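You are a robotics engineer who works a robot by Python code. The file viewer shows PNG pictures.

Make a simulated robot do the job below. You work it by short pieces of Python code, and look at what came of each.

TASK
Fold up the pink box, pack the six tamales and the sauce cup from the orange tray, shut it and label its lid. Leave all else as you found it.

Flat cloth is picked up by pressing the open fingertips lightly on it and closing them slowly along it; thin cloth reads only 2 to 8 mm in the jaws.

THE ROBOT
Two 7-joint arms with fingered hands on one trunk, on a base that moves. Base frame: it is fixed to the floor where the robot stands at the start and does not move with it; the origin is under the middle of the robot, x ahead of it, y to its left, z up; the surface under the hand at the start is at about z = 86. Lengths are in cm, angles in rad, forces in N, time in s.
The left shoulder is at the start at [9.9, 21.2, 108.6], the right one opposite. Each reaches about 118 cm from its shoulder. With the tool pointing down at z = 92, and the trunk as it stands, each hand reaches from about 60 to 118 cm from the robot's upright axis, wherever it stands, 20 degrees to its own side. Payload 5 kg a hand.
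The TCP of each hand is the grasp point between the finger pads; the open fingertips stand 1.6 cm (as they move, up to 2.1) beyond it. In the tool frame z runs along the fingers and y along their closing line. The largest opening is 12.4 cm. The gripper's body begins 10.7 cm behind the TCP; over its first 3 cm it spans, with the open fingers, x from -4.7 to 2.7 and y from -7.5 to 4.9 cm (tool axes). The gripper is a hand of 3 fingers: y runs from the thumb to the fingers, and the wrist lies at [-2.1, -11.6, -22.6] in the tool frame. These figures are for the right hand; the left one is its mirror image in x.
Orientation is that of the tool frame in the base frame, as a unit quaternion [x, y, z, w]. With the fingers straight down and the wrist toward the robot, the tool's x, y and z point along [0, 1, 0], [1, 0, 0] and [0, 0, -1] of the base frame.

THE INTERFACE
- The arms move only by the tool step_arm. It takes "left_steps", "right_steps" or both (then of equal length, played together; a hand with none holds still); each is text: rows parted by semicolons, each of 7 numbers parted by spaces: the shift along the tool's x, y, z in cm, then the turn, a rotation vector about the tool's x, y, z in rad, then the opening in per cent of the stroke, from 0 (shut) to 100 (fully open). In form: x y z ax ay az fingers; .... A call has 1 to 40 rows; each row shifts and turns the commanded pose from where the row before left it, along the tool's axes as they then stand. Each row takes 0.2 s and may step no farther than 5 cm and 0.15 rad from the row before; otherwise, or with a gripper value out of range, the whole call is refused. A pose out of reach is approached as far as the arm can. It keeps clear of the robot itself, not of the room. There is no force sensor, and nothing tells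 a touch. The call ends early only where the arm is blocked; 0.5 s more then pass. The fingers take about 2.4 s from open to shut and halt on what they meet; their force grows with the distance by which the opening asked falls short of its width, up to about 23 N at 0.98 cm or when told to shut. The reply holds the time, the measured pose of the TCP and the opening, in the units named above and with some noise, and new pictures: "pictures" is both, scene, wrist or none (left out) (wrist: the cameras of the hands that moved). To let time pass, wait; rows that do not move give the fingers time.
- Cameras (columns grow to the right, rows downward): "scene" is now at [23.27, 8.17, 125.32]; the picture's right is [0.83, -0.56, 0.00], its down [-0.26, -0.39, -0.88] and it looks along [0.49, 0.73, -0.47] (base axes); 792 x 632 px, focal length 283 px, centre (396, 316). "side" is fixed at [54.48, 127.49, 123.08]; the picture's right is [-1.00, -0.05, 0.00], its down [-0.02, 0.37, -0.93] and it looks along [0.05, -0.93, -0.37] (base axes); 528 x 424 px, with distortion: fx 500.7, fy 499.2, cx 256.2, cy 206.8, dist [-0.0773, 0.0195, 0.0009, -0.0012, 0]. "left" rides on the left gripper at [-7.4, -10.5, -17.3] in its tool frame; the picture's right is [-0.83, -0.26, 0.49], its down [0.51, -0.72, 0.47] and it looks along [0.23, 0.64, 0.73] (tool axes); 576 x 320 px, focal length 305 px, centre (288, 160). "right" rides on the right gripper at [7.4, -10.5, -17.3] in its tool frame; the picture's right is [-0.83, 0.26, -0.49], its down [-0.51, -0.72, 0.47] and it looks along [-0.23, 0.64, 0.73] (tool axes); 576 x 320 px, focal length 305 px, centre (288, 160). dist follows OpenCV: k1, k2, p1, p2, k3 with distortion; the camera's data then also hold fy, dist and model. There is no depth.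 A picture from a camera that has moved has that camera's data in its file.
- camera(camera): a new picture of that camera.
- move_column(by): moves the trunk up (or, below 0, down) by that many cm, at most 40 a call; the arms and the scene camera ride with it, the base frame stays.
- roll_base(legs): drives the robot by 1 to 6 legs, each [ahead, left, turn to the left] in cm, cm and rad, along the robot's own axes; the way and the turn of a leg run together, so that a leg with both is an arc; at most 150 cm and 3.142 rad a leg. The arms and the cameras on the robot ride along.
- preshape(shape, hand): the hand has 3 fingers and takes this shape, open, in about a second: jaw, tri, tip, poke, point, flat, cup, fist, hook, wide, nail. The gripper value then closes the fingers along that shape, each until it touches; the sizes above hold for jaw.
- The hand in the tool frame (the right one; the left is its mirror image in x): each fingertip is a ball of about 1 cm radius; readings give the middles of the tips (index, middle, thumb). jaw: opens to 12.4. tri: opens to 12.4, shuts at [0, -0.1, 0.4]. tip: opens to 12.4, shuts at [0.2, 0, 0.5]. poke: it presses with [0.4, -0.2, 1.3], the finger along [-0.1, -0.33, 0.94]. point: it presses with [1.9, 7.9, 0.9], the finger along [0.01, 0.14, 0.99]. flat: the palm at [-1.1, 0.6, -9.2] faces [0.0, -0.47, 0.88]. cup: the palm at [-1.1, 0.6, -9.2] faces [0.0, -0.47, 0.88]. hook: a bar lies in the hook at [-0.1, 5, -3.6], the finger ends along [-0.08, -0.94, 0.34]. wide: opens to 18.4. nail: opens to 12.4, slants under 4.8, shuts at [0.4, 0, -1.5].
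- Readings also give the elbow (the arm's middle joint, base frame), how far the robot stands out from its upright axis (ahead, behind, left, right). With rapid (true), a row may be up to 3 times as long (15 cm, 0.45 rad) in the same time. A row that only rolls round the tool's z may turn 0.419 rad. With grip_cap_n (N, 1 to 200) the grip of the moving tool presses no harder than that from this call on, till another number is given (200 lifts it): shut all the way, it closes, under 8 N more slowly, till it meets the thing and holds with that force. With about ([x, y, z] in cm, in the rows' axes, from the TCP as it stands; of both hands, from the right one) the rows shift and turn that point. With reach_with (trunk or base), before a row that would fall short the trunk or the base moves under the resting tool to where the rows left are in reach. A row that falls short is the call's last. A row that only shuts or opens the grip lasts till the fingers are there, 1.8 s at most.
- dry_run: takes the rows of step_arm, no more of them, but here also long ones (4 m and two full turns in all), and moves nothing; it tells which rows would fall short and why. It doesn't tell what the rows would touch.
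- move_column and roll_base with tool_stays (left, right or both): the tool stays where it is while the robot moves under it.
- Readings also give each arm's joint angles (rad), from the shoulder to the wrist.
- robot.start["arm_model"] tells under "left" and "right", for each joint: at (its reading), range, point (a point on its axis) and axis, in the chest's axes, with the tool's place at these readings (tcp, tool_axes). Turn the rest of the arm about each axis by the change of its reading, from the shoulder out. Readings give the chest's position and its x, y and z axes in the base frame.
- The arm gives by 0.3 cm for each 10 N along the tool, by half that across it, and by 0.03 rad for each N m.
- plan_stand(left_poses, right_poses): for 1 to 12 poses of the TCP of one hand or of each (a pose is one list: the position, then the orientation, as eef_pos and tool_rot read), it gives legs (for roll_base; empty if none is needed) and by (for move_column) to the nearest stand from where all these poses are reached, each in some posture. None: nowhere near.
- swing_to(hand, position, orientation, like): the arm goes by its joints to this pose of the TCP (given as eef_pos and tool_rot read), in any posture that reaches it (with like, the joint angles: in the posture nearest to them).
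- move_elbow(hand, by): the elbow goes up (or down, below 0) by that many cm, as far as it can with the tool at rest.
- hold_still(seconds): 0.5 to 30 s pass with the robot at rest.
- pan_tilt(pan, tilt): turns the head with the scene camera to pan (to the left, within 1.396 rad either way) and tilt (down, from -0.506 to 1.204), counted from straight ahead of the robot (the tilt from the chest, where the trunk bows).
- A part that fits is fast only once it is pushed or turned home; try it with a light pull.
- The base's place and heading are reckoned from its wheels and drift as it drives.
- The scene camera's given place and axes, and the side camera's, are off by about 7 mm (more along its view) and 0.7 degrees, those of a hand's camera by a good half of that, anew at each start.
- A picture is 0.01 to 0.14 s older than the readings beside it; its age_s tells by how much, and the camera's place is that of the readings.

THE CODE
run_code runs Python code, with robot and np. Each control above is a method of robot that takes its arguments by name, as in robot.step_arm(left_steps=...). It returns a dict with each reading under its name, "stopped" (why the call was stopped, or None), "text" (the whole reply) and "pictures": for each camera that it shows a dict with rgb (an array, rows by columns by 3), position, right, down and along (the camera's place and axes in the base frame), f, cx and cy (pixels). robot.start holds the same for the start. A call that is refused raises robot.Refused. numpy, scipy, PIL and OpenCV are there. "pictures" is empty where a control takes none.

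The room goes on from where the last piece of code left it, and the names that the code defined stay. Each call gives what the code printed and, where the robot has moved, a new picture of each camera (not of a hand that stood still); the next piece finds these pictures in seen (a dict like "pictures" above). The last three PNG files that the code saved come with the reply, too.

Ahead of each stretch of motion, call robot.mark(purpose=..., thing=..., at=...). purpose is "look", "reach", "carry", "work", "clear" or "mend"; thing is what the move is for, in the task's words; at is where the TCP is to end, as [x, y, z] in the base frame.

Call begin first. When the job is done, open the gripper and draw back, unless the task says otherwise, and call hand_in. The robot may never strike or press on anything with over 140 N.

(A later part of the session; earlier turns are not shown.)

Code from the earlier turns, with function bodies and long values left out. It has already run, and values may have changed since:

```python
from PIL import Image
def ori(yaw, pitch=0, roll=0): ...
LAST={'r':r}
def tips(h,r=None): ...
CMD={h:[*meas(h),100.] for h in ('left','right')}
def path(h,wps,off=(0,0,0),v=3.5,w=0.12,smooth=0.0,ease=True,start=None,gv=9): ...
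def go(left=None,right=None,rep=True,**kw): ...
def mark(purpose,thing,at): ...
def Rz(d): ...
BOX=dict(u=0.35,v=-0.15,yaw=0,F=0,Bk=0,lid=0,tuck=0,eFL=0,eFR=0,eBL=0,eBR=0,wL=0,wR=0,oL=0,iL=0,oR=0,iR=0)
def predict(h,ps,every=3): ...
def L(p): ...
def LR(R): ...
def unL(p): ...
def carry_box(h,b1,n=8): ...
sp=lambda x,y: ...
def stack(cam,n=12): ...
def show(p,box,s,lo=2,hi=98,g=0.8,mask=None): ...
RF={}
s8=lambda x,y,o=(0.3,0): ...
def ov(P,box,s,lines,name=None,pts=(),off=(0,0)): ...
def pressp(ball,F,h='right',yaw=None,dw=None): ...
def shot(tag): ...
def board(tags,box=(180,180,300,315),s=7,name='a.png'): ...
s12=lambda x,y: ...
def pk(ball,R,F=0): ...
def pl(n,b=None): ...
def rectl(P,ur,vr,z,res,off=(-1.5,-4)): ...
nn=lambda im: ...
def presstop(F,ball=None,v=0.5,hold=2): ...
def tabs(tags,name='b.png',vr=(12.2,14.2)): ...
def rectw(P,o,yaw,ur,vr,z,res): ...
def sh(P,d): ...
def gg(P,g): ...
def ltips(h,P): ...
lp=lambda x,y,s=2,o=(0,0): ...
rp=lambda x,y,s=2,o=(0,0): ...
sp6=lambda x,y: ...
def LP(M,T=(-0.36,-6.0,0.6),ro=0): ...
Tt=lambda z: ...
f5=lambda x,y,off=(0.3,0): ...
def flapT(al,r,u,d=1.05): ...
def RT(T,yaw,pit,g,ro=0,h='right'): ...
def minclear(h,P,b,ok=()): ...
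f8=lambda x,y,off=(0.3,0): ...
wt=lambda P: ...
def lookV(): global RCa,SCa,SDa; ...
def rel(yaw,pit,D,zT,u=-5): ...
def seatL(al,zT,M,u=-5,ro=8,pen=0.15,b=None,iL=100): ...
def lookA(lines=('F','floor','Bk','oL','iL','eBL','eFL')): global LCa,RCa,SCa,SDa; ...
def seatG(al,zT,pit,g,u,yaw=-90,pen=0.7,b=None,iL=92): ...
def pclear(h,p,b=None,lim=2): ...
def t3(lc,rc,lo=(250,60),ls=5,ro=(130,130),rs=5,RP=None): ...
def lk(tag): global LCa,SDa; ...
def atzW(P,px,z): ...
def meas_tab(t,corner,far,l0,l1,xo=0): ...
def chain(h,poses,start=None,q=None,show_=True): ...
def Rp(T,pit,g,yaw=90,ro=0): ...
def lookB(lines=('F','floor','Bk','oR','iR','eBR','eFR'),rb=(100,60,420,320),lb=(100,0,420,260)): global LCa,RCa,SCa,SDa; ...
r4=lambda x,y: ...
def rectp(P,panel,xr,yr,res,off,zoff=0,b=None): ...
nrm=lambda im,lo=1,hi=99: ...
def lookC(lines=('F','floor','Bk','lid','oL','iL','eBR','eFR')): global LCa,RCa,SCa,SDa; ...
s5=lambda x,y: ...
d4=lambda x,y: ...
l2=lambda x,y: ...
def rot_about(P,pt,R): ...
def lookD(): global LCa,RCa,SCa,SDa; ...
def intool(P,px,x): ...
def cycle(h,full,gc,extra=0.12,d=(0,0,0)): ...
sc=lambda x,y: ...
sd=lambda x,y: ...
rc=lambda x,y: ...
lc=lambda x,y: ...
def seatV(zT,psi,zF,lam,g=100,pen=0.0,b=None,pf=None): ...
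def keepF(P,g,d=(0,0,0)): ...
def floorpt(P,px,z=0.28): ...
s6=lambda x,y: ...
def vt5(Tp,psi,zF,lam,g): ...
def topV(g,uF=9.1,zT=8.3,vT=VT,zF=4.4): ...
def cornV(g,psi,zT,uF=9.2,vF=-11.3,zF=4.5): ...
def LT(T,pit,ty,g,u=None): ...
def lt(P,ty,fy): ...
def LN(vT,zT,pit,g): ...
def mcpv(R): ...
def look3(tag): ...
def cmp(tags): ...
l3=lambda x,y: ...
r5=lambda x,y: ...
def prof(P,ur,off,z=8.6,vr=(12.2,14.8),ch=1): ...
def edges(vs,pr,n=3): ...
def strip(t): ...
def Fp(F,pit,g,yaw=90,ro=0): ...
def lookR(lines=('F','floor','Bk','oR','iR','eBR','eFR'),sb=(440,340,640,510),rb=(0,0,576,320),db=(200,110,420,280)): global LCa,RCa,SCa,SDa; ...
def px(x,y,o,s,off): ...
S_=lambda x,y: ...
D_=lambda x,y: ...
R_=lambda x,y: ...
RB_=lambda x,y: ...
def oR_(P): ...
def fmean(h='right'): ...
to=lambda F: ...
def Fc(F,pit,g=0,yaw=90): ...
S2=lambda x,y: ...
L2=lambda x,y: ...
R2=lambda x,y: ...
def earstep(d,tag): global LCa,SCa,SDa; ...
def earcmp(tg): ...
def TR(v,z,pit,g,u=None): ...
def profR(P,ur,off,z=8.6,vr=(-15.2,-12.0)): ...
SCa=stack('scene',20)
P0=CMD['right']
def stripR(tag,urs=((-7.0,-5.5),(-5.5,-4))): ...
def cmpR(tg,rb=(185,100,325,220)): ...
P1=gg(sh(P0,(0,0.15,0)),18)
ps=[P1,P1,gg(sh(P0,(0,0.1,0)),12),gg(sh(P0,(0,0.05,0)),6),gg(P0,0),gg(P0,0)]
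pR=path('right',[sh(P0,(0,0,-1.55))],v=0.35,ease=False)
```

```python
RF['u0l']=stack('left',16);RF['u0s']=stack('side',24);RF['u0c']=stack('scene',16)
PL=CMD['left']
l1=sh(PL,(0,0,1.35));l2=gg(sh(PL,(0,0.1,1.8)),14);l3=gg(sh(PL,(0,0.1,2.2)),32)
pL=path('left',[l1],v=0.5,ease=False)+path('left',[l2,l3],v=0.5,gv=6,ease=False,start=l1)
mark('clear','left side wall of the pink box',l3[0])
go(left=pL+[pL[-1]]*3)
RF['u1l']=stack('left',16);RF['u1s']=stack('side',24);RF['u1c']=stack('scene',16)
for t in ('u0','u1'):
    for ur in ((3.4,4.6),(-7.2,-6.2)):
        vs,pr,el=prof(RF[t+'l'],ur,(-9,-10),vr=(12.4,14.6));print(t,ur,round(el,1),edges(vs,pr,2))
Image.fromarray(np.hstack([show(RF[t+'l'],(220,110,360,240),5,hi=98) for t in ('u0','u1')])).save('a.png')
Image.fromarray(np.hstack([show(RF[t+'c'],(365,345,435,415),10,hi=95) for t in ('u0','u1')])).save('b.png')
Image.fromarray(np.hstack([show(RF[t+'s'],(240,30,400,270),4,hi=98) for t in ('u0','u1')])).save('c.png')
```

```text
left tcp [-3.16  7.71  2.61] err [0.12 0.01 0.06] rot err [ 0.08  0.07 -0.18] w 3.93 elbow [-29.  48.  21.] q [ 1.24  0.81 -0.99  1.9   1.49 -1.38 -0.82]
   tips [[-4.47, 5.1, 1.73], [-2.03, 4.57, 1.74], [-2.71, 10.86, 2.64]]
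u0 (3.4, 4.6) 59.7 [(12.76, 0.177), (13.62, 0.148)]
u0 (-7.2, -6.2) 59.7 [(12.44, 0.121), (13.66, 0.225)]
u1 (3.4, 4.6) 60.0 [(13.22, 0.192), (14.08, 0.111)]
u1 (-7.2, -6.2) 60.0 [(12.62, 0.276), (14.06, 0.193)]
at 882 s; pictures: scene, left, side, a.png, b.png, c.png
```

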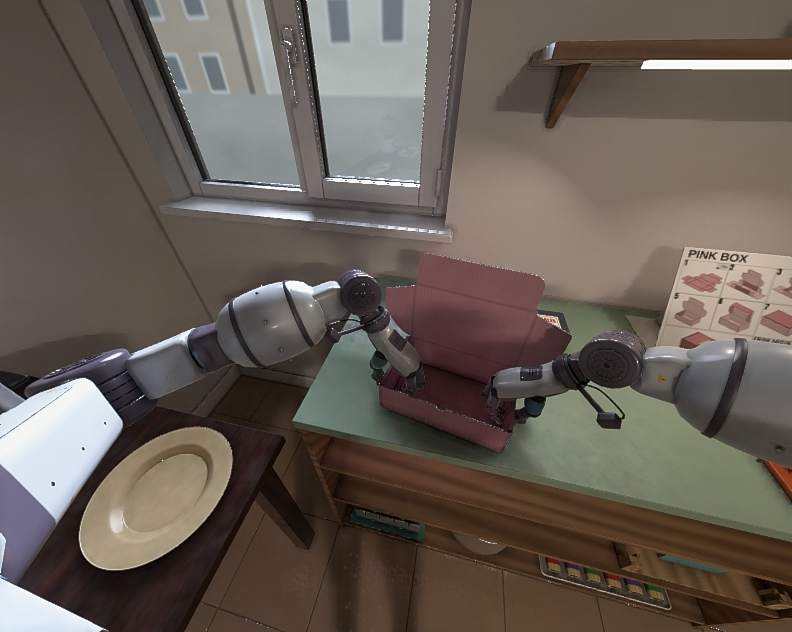

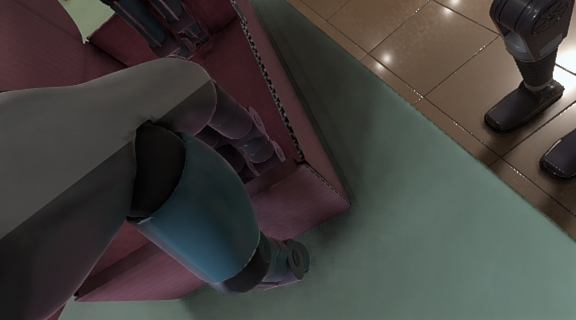

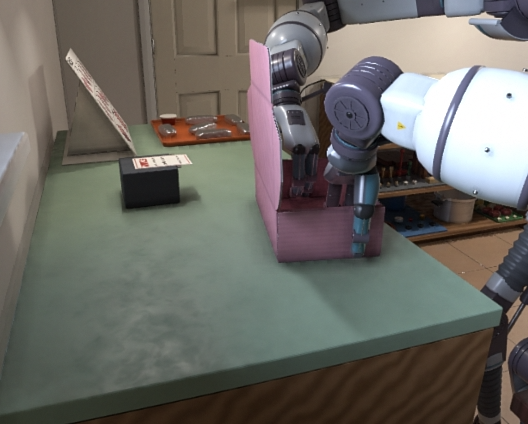

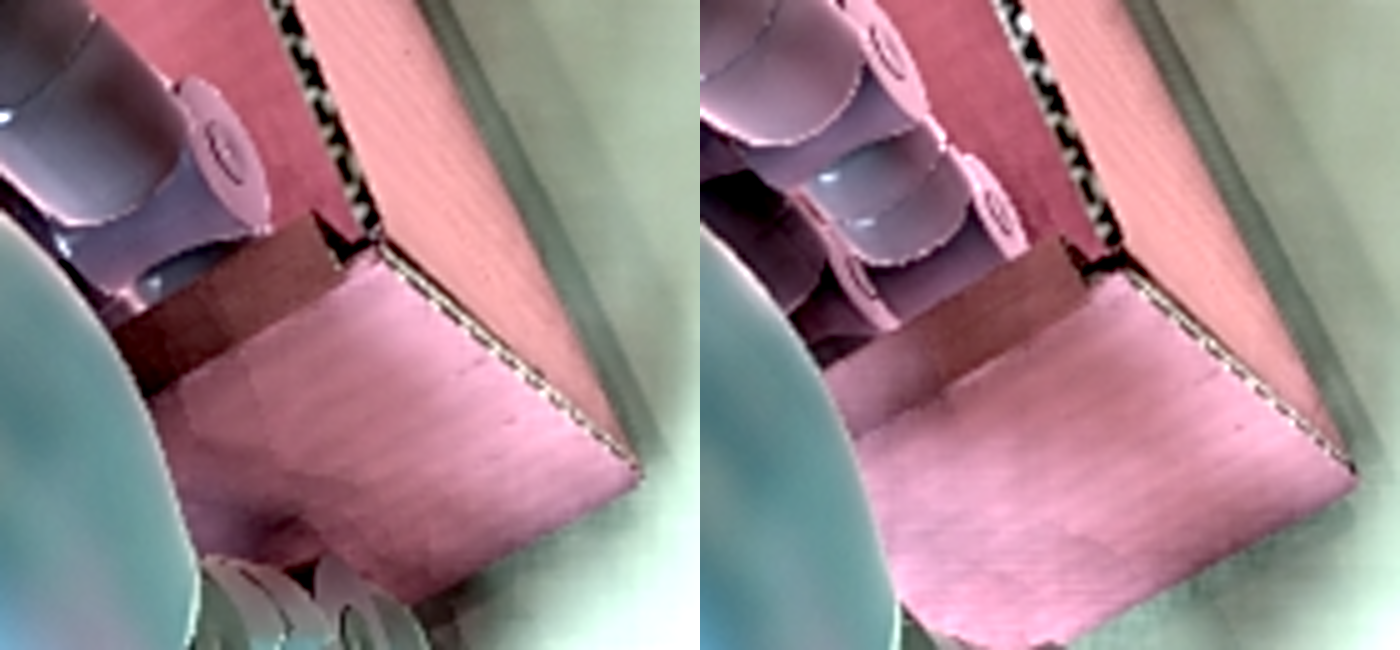

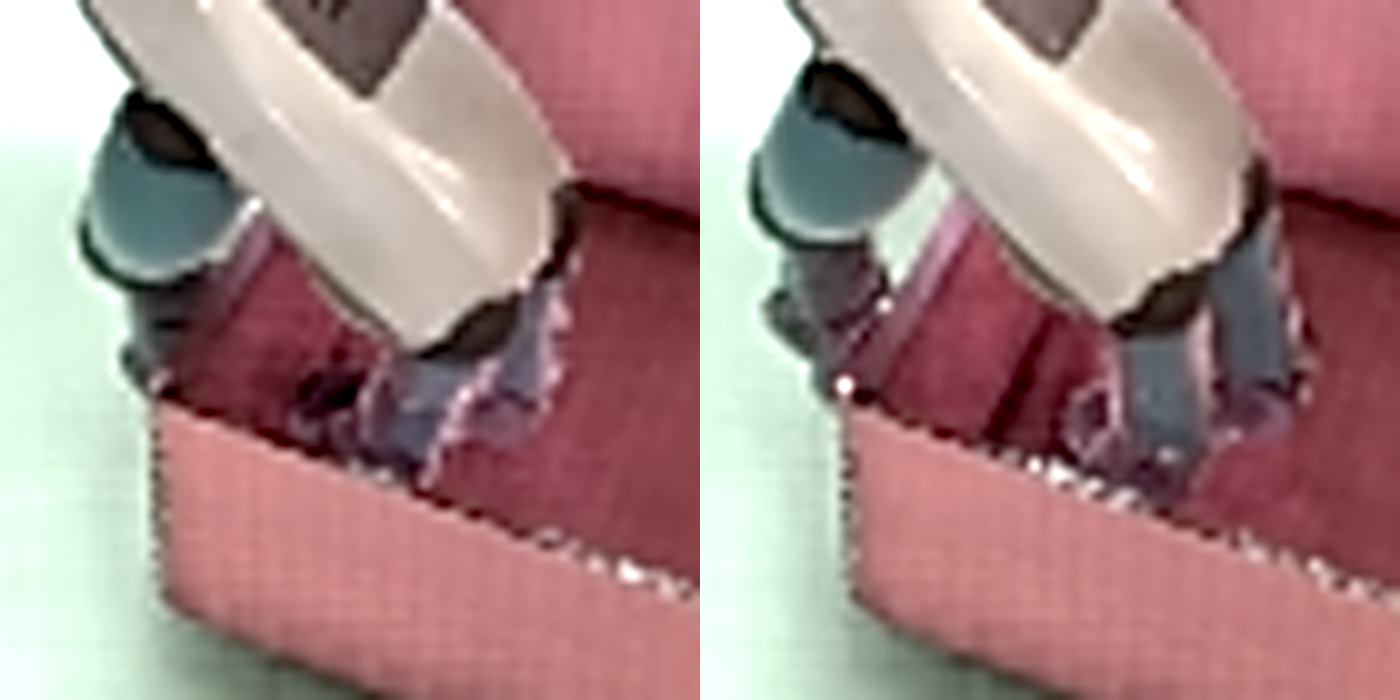

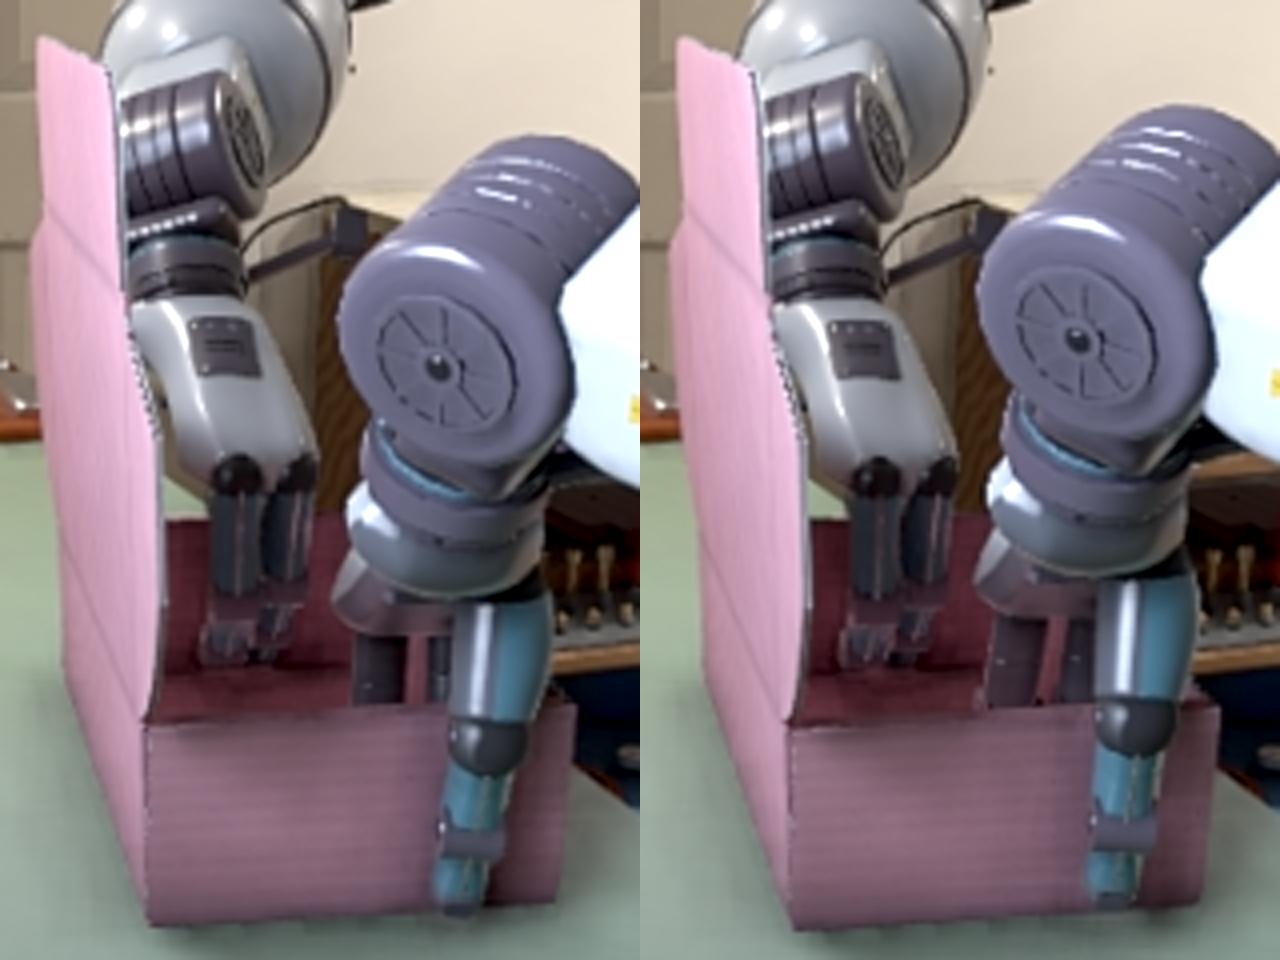

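```python
c=CMD['left']
Lpark=[np.array([-12.0,20.0,19.0]),ori(-55,5),45]
pL=path('left',[sh(c,(0,0,7.8)),[sh(c,(-1.5,2,11.5))[0],c[1],40],Lpark],v=2.8,w=0.09,smooth=0.6)
print(len(pL),[minclear('left',q,BOX) for q in pL]);predict('left',pL,5)
PR=sh(P0,(0,0,-0.62));PR[2]=0
B2=dict(BOX);piv=L((0,9,0));ang=7.0
cen=piv+Rz(ang)@(L((0,0,0))-piv)+np.array([0.8,0,0]);B2.update(u=cen[0],v=cen[1],yaw=BOX['yaw']+ang)
keep=CMD['right'];CMD['right']=PR;wr=carry_box('right',B2,3);CMD['right']=keep
pR=[keep]*4+path('right',[PR],v=0.45,ease=False)+path('right',wr,v=0.6,w=0.03,start=PR)
print(len(pR),B2['u'],B2['v'],B2['yaw']);predict('right',pR,5)
mark('carry','pink box, farther onto the counter',pR[-1][0])
go(left=pL,right=pR)
BOX.update(B2,iR=180,oR=90)
lookR(lines=('F','floor','Bk','oR','oL','lid'),sb=(365,300,575,470),db=(220,100,420,280))
```

```text
16 [(1.09, 'th2-eFL'), (1.09, 'th2-eFL'), (1.12, 'th2-eFL'), (1.62, 'f0-iL'), (2.58, 'f0-sL'), (3.63, 'f0-sL'), (4, None), (4, None), (4, None), (4, None), (4, None), (4, None), (4, None), (4, None), (4, None), (4, None)]
0 [-3.3  7.7  3.5] [ 1.25  0.81 -0.98  1.91  1.5  -1.39 -0.8 ] e 0.00 m 0.60 bulb,elb,wr [-8. 27. 25.] [-29.  48.  21.] [ 0. 16. 27.]
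5 [-4.8 10.3 14. ] [ 1.34  0.89 -0.89  2.01  1.63 -1.48 -0.7 ] e 0.00 m 0.50 bulb,elb,wr [-9. 29. 34.] [-29.  51.  26.] [-2. 18. 38.]
10 [-8.8 15.6 16.9] [ 1.2   1.17 -0.76  2.2   1.62 -1.2  -0.41] e 0.00 m 0.31 bulb,elb,wr [-19.  38.  36.] [-40.  59.  30.] [-10.  27.  40.]
15 [-12.  20.  19.] [ 1.08  1.46 -0.71  2.35  1.6  -0.89 -0.15] e 0.00 m 0.17 bulb,elb,wr [-27.  43.  40.] [-50.  63.  39.] [-18.  32.  40.]
15 0.5187888218279764 -5.726875500461255 -1.4830105856754532
0 [ -4.7 -18.1   1.1] [ 1.79  0.98 -1.78  1.99 -1.48  0.72  2.59] e 0.00 m 0.41 bulb,elb,wr [-11. -41.  28.] [-28. -64.  37.] [ -4. -30.  24.]
5 [ -4.7 -18.1   1.7] [ 1.8   0.98 -1.78  2.   -1.48  0.73  2.59] e 0.00 m 0.41 bulb,elb,wr [-11. -41.  28.] [-28. -65.  37.] [ -4. -30.  24.]
10 [ -3.  -18.4   2.1] [ 1.8   0.96 -1.75  1.94 -1.39  0.77  2.46] e 0.00 m 0.54 bulb,elb,wr [ -9. -41.  28.] [-27. -64.  37.] [ -2. -30.  25.]
14 [ -1.3 -18.6   2.1] [ 1.79  0.93 -1.73  1.87 -1.32  0.82  2.34] e 0.00 m 0.64 bulb,elb,wr [ -7. -41.  28.] [-26. -63.  37.] [  1. -30.  25.]
left tcp [-11.73  20.01  18.98] err [ 0.27  0.01 -0.02] rot err [ 0.12 -0.13 -0.1 ] w 5.56 elbow [-50.  63.  38.] q [ 1.06  1.45 -0.68  2.34  1.59 -0.9  -0.15]
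   tips [[-10.25, 16.47, 18.86], [-8.27, 17.73, 18.83], [-13.89, 23.04, 18.33]]
right tcp [ -0.93 -18.84   2.07] err [ 0.34 -0.29  0.01] rot err [ 0.04 -0.2  -0.17] w 1.04 elbow [-26. -63.  37.] q [ 1.8   0.93 -1.74  1.87 -1.31  0.82  2.33]
   tips [[-1.73, -17.89, 1.73], [0.59, -17.8, 1.77], [-0.91, -20.22, 1.83]]
L [[-11.34, 21.91, 18.86], [-9.4, 23.22, 18.83], [-15.15, 28.38, 18.33]] R [[-1.93, -12.21, 1.73], [0.38, -12.07, 1.77], [-1.06, -14.52, 1.83]] 5.56 1.04 [[0.82, 0.94, 0.32], [-1.49, 1.09, 0.29], [-0.06, -1.37, 0.26]]
at 885 s; pictures: scene, right, left, side, a.png, b.png, c.png
```

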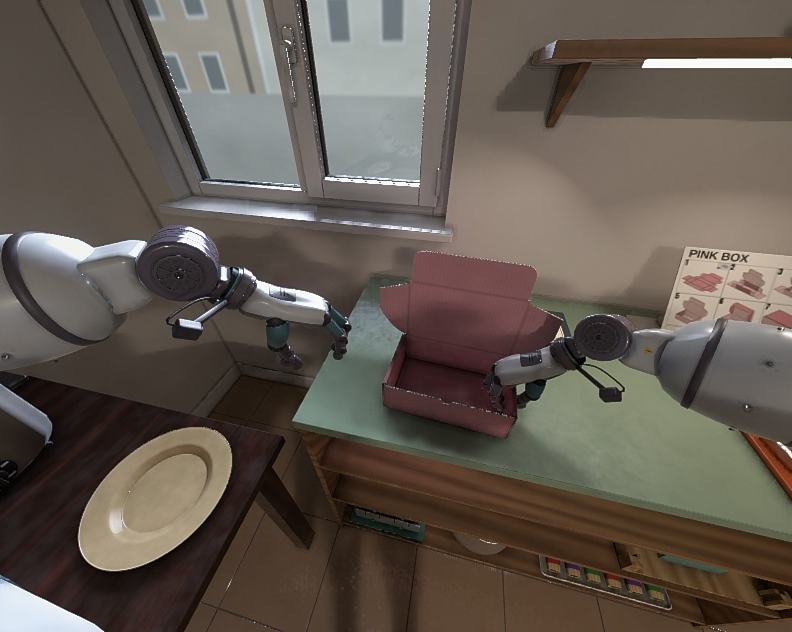

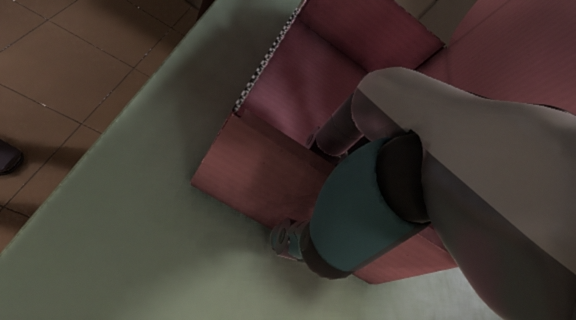

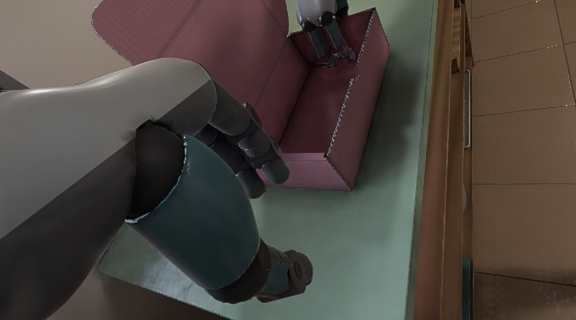

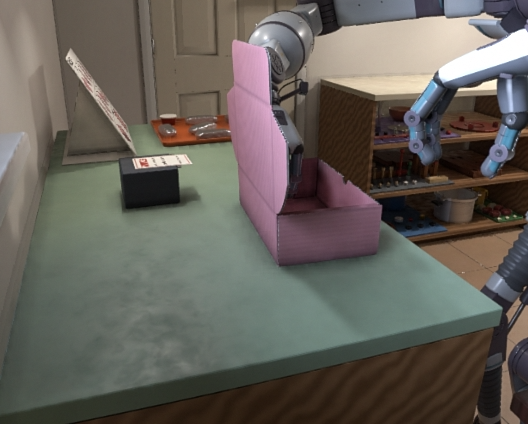

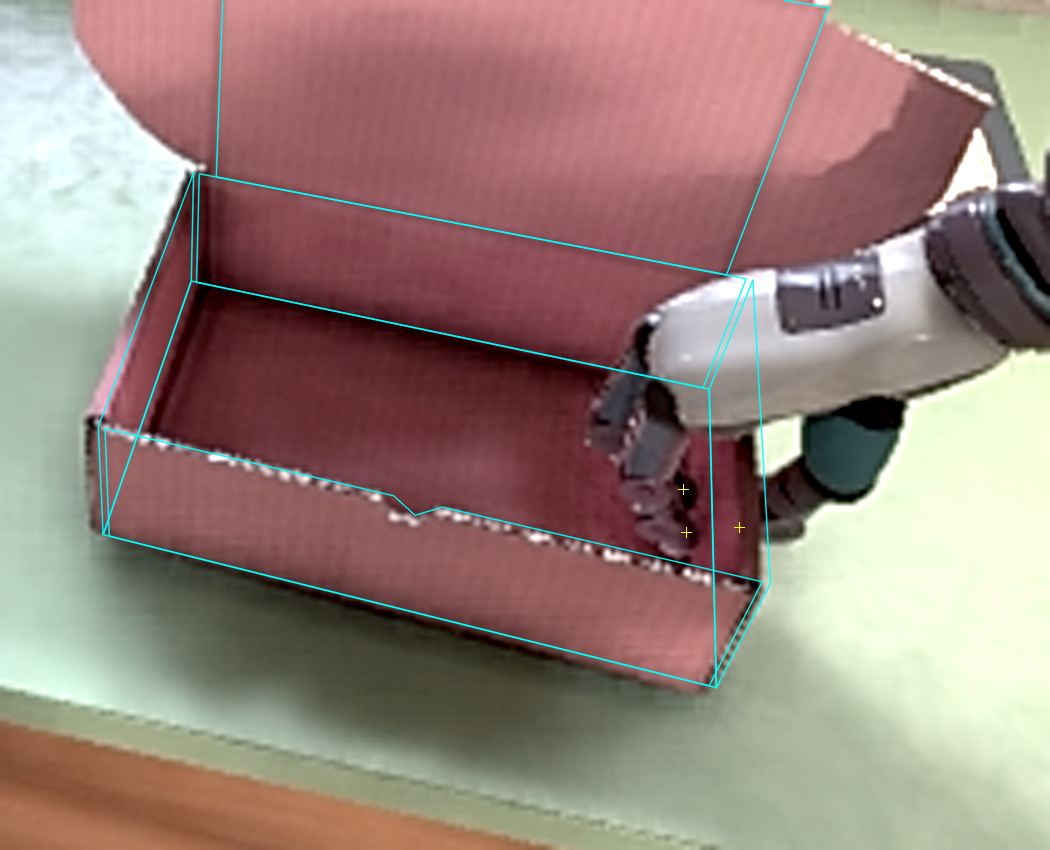

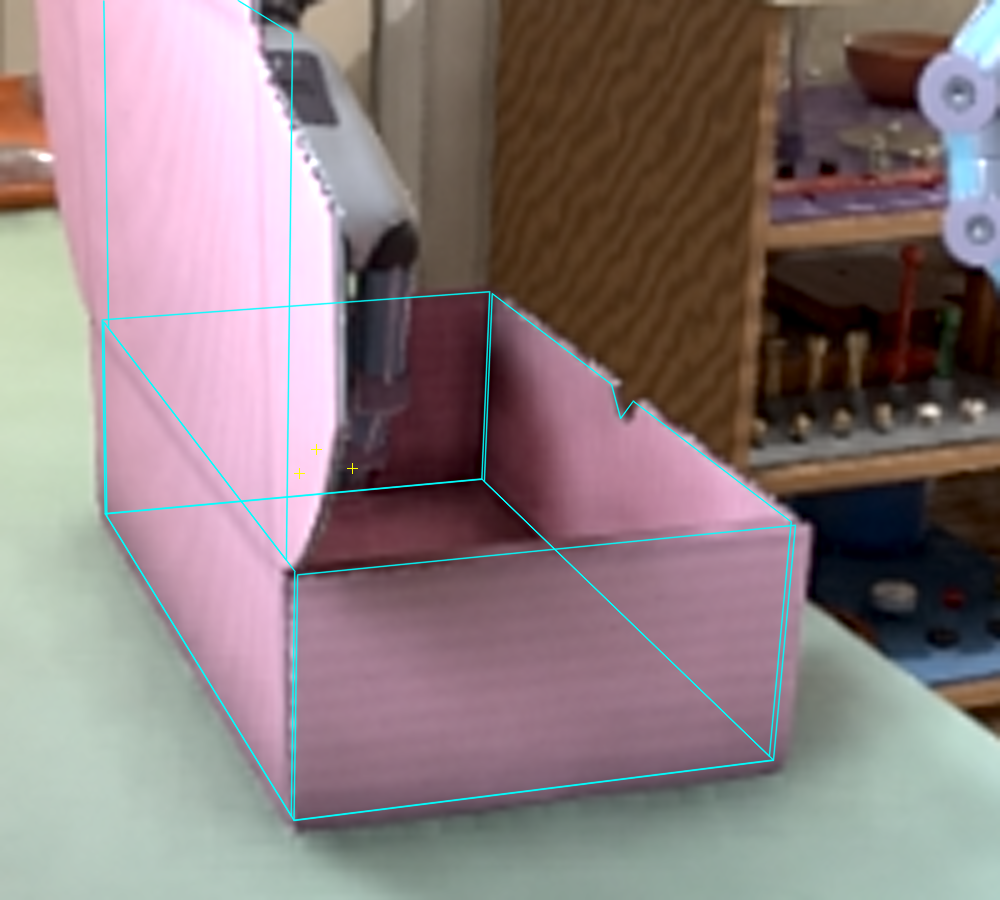

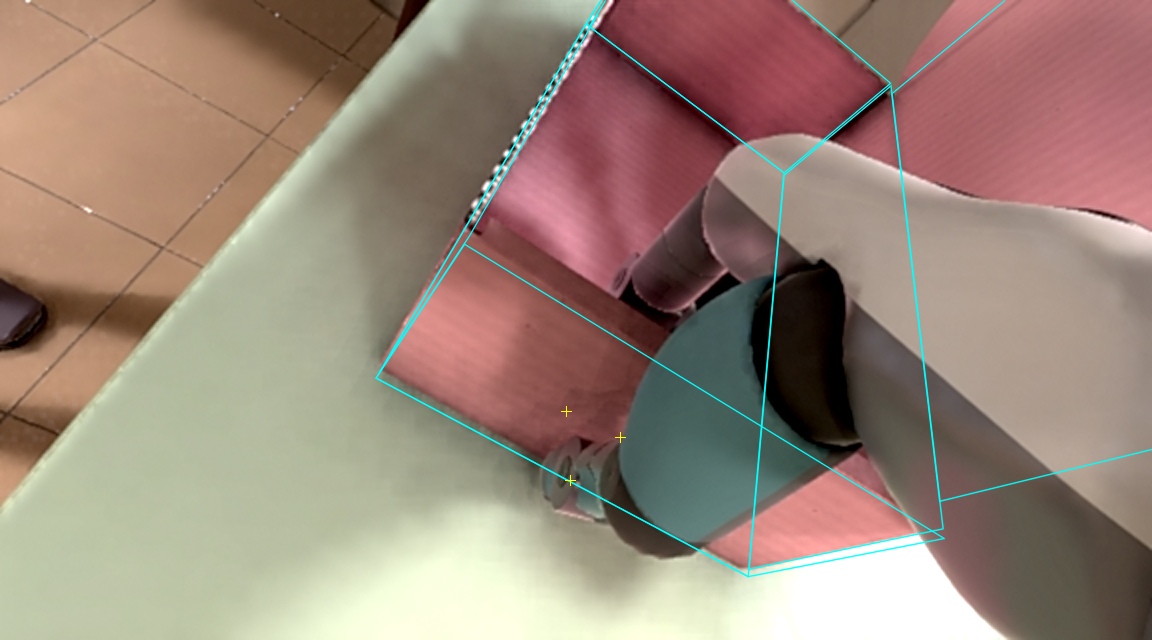

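```python
BOX.update(v=BOX['v']+0.4,u=BOX['u']-0.08)
stripR('v0');RF['v0l']=stack('left',12)
c=CMD['right']
pR=path('right',[gg(sh(c,(0,0.1,0.2)),16),gg(sh(c,(0,0.1,1.2)),32)],v=0.5,gv=7,ease=False)
mark('clear','right side wall of the pink box',pR[-1][0])
go(right=pR+[pR[-1]]*3);print(LAST['r']['right_fingertips'],[unL(t).round(2).tolist() for t in tips('right')])
stripR('v1');RF['v1l']=stack('left',12)
cmpR(['v0','v1'])
Image.fromarray(np.hstack([show(RF[t+'l'],(280,0,400,100),6,hi=95) for t in ('v0','v1')])).save('a.png')
Image.fromarray(np.hstack([show(RF[t+'s'],(220,30,400,275),4,hi=98) for t in ('v0','v1')])).save('c.png')
```

```text
v0 el 47.3 [(-13.98, -13.12, 0.86), (-14.0, -13.14, 0.86)]
right tcp [ -1.07 -18.73   3.37] err [ 0.21 -0.28  0.11] rot err [-0.08 -0.18 -0.17] w 3.96 elbow [-26. -63.  37.] q [ 1.81  0.94 -1.73  1.88 -1.31  0.83  2.35]
   tips [[-1.8, -15.82, 2.8], [0.44, -15.8, 2.77], [-1.15, -21.86, 3.04]]
[[0.82, 2.9, 0.51], [-1.42, 2.99, 0.55], [0.0, -3.12, 0.39]] [[-1.97, -10.55, 2.8], [0.27, -10.47, 2.77], [-1.17, -16.57, 3.04]]
v1 el 50.4 [(-14.02, -13.16, 0.86), (-14.06, -13.16, 0.9)]
at 888 s; pictures: scene, right, side, b.png, a.png, c.png
```

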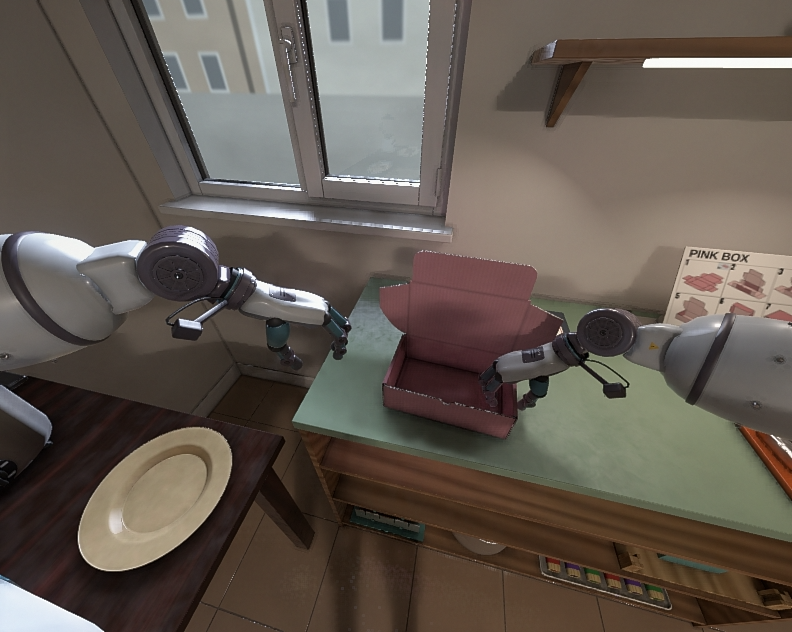

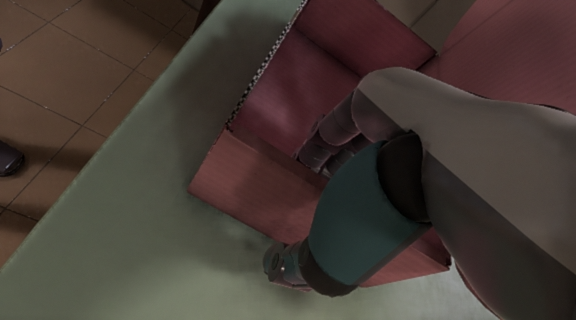

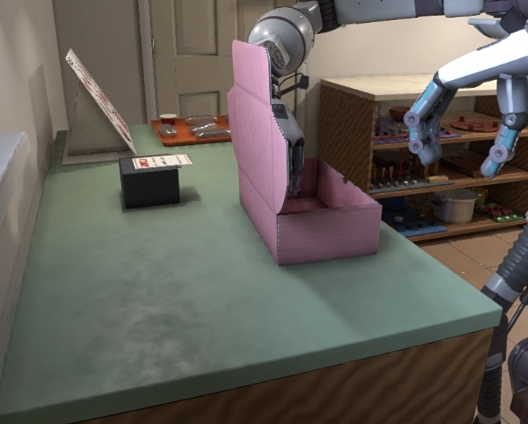

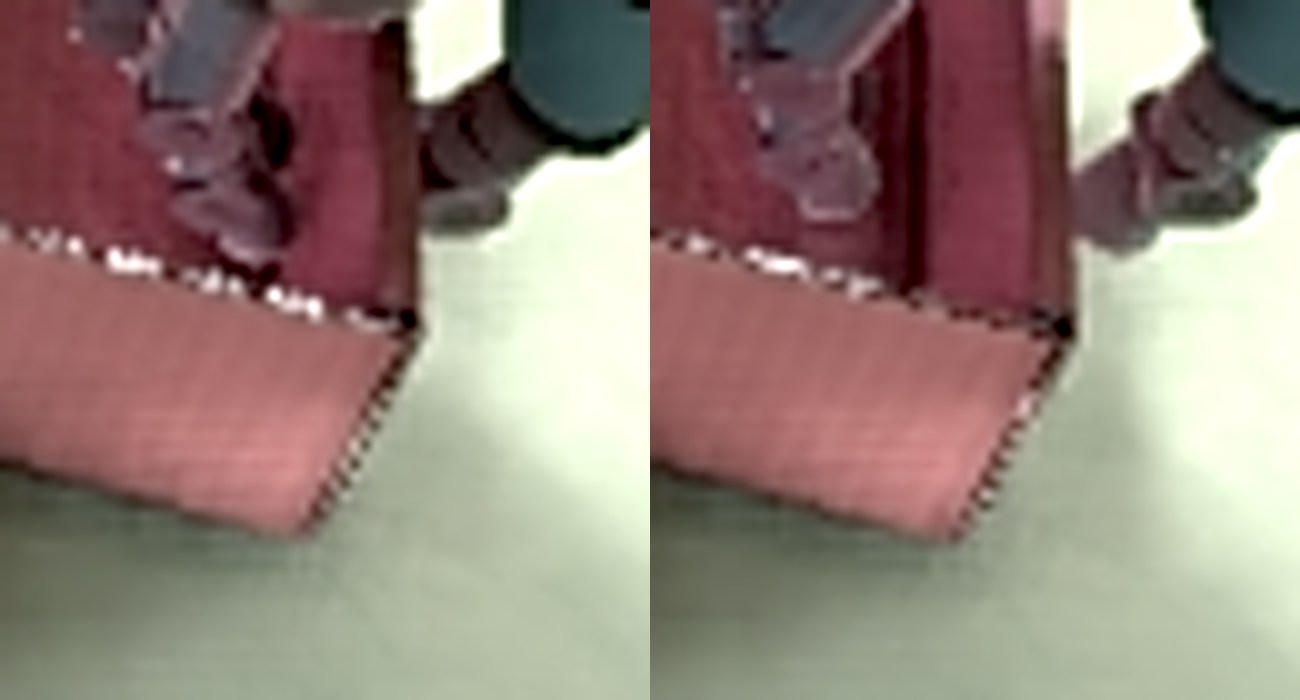

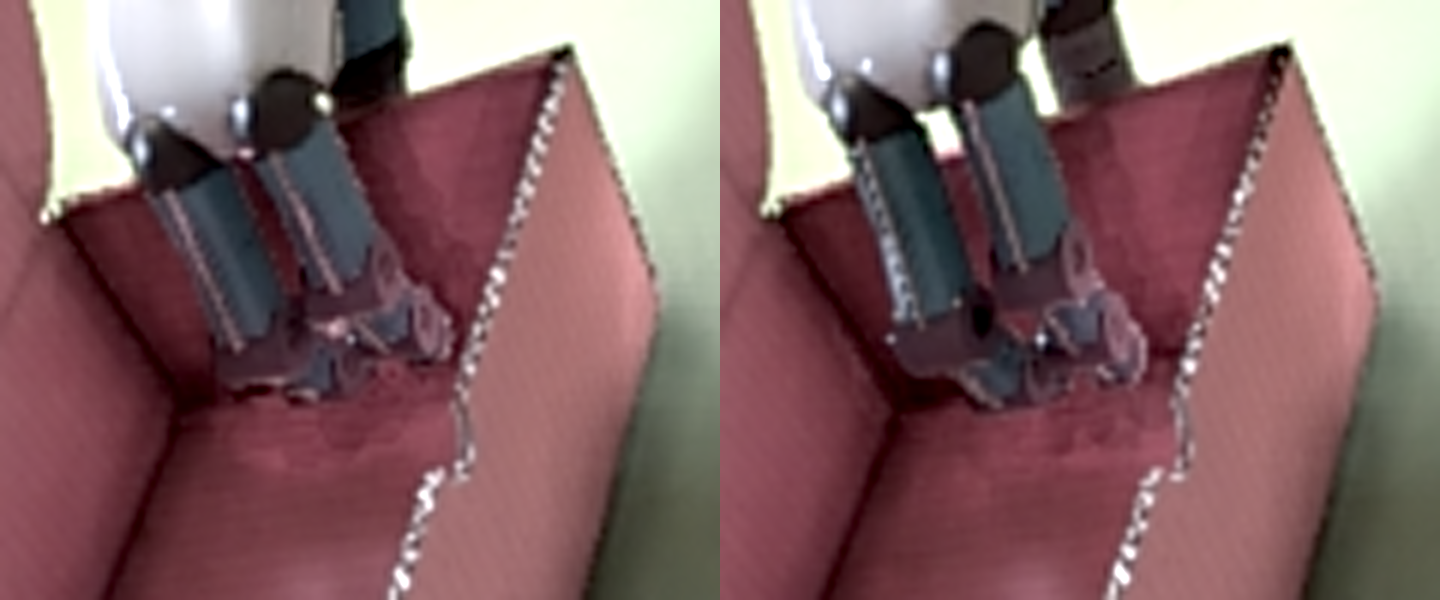

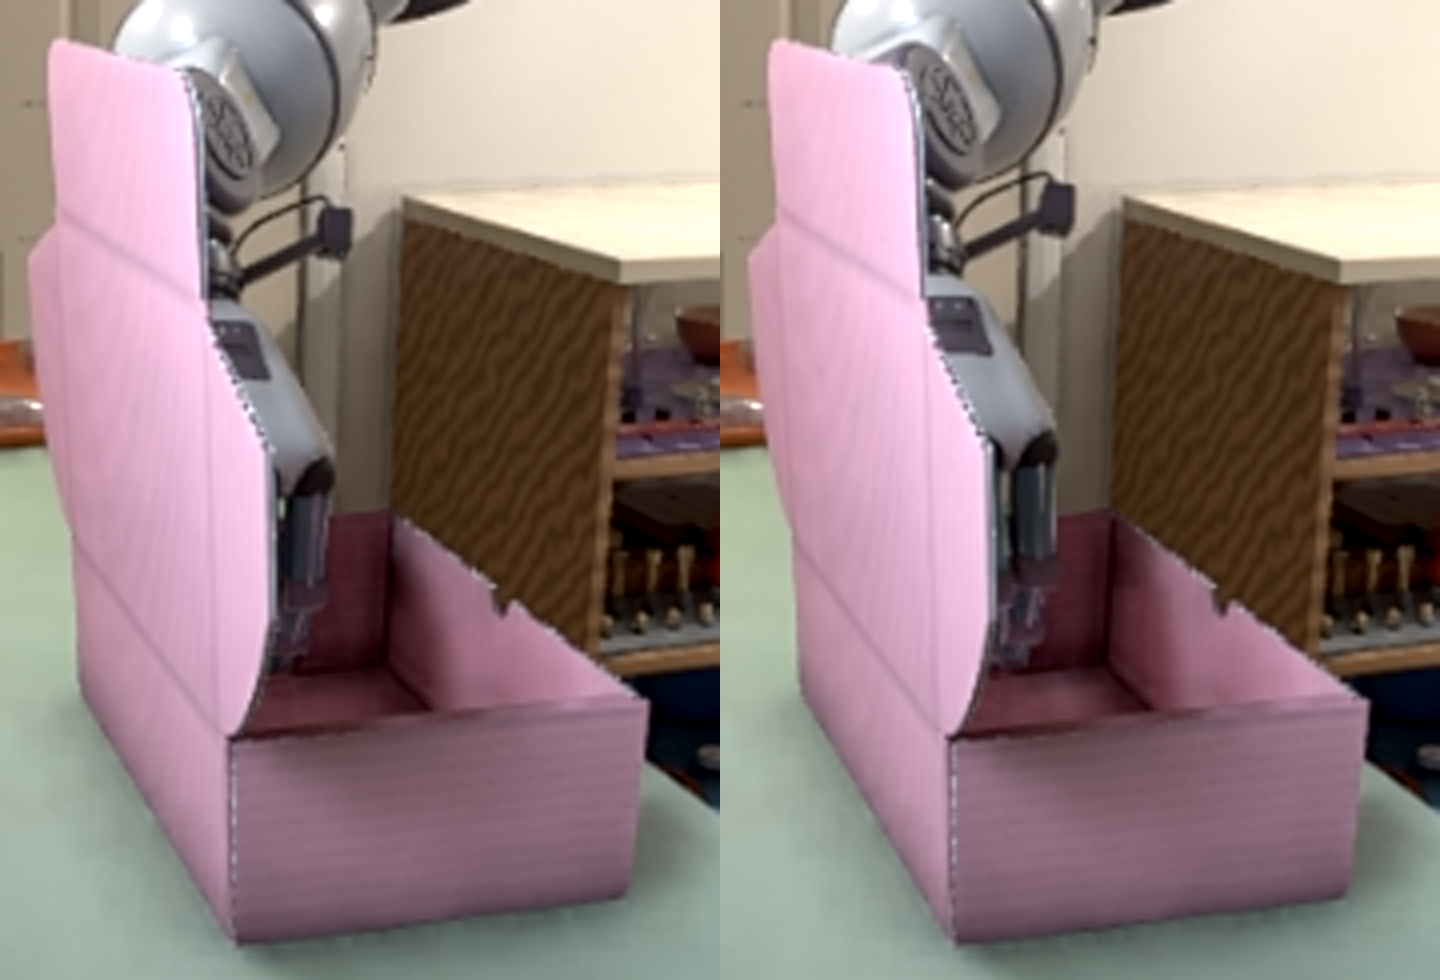

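```python
OFFR=np.array([0.2,-0.28,0.1]);IT=np.array([0.96,0.46,0.51])
def Ip(X,g,pit=-7): 
    R=ori(90,pit);return [L(np.array(X,float)-R@IT)-OFFR,LR(R),g]
c=CMD['right']
p1=path('right',[sh(c,(0,0,7.3)),Ip((-1.0,-13.45,11.6),22)],v=2.2,w=0.05,smooth=0.3)
p2=path('right',[Ip((-0.8,-13.45,11.0),0)],v=0.5,gv=8,start=p1[-1],ease=False);p2+=[p2[-1]]
print(len(p1),len(p2),[minclear('right',q,BOX) for q in p1+p2]);predict('right',p1+p2,4)
mark('reach','top of the right inner wall of the pink box',p2[-1][0])
go(right=p1+p2);print(LAST['r']['right_fingertips'],[unL(t).round(2).tolist() for t in tips('right')])
stripR('w0');RF['w0l']=stack('left',12)
ov(RF['w0c'],(460,340,560,450),10,[pl(n) for n in ('sR','F')],name='a.png',off=(0.3,0),pts=[unL(t) for t in tips('right')])
ov(RF['w0'],(150,120,400,320),5,[pl(n) for n in ('sR','F')],name='b.png',off=(-1.5,-4),pts=[unL(t) for t in tips('right')]);print()
```

```text
8 4 [(1.35, 'th2-oR'), (1.35, 'th2-oR'), (1.35, 'th2-oR'), (1.39, 'th2-oR'), (1.93, 'f0-iR'), (1.97, 'f0-sR'), (2.05, 'f0-sR'), (2.13, 'f0-sR'), (1.79, 'f0-sR'), (1.5, 'f0-sR'), (1.27, 'f0-sR'), (1.27, 'f0-sR')]
0 [ -1.3 -18.5   3.9] [ 1.82  0.94 -1.73  1.89 -1.3   0.84  2.36] e 0.00 m 0.62 bulb,elb,wr [ -7. -41.  30.] [-26. -63.  37.] [  1. -30.  27.]
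4 [ -1.1 -18.5  10.7] [ 1.91  0.95 -1.69  1.93 -1.26  0.93  2.42] e 0.00 m 0.59 bulb,elb,wr [ -7. -41.  36.] [-27. -64.  40.] [  1. -29.  34.]
8 [ -0.1 -18.9  11.9] [ 1.96  0.91 -1.71  1.91 -1.31  1.    2.48] e 0.00 m 0.52 bulb,elb,wr [ -6. -39.  38.] [-25. -62.  42.] [  2. -28.  36.]
11 [  0.  -18.9  11.5] [ 1.96  0.91 -1.72  1.9  -1.31  1.    2.47] e 0.00 m 0.53 bulb,elb,wr [ -6. -39.  37.] [-25. -62.  42.] [  2. -28.  35.]
right tcp [  0.09 -19.28  11.47] err [ 0.05 -0.39  0.01] rot err [-0.02 -0.33 -0.11] w 0.16 elbow [-25. -62.  42.] q [ 1.97  0.92 -1.72  1.9  -1.31  0.99  2.47]
   tips [[-0.68, -18.35, 10.84], [1.73, -18.63, 10.9], [0.01, -20.63, 11.2]]
[[0.8, 0.98, 0.51], [-1.62, 0.76, 0.49], [0.04, -1.31, 0.43]] [[-0.78, -13.04, 10.84], [1.64, -13.26, 10.9], [-0.03, -15.31, 11.2]]
w0 el 68.1 [(-13.86, -13.02, 0.84), (-13.9, -13.04, 0.86)]
at 891 s; pictures: scene, right, side, a.png, b.png
```

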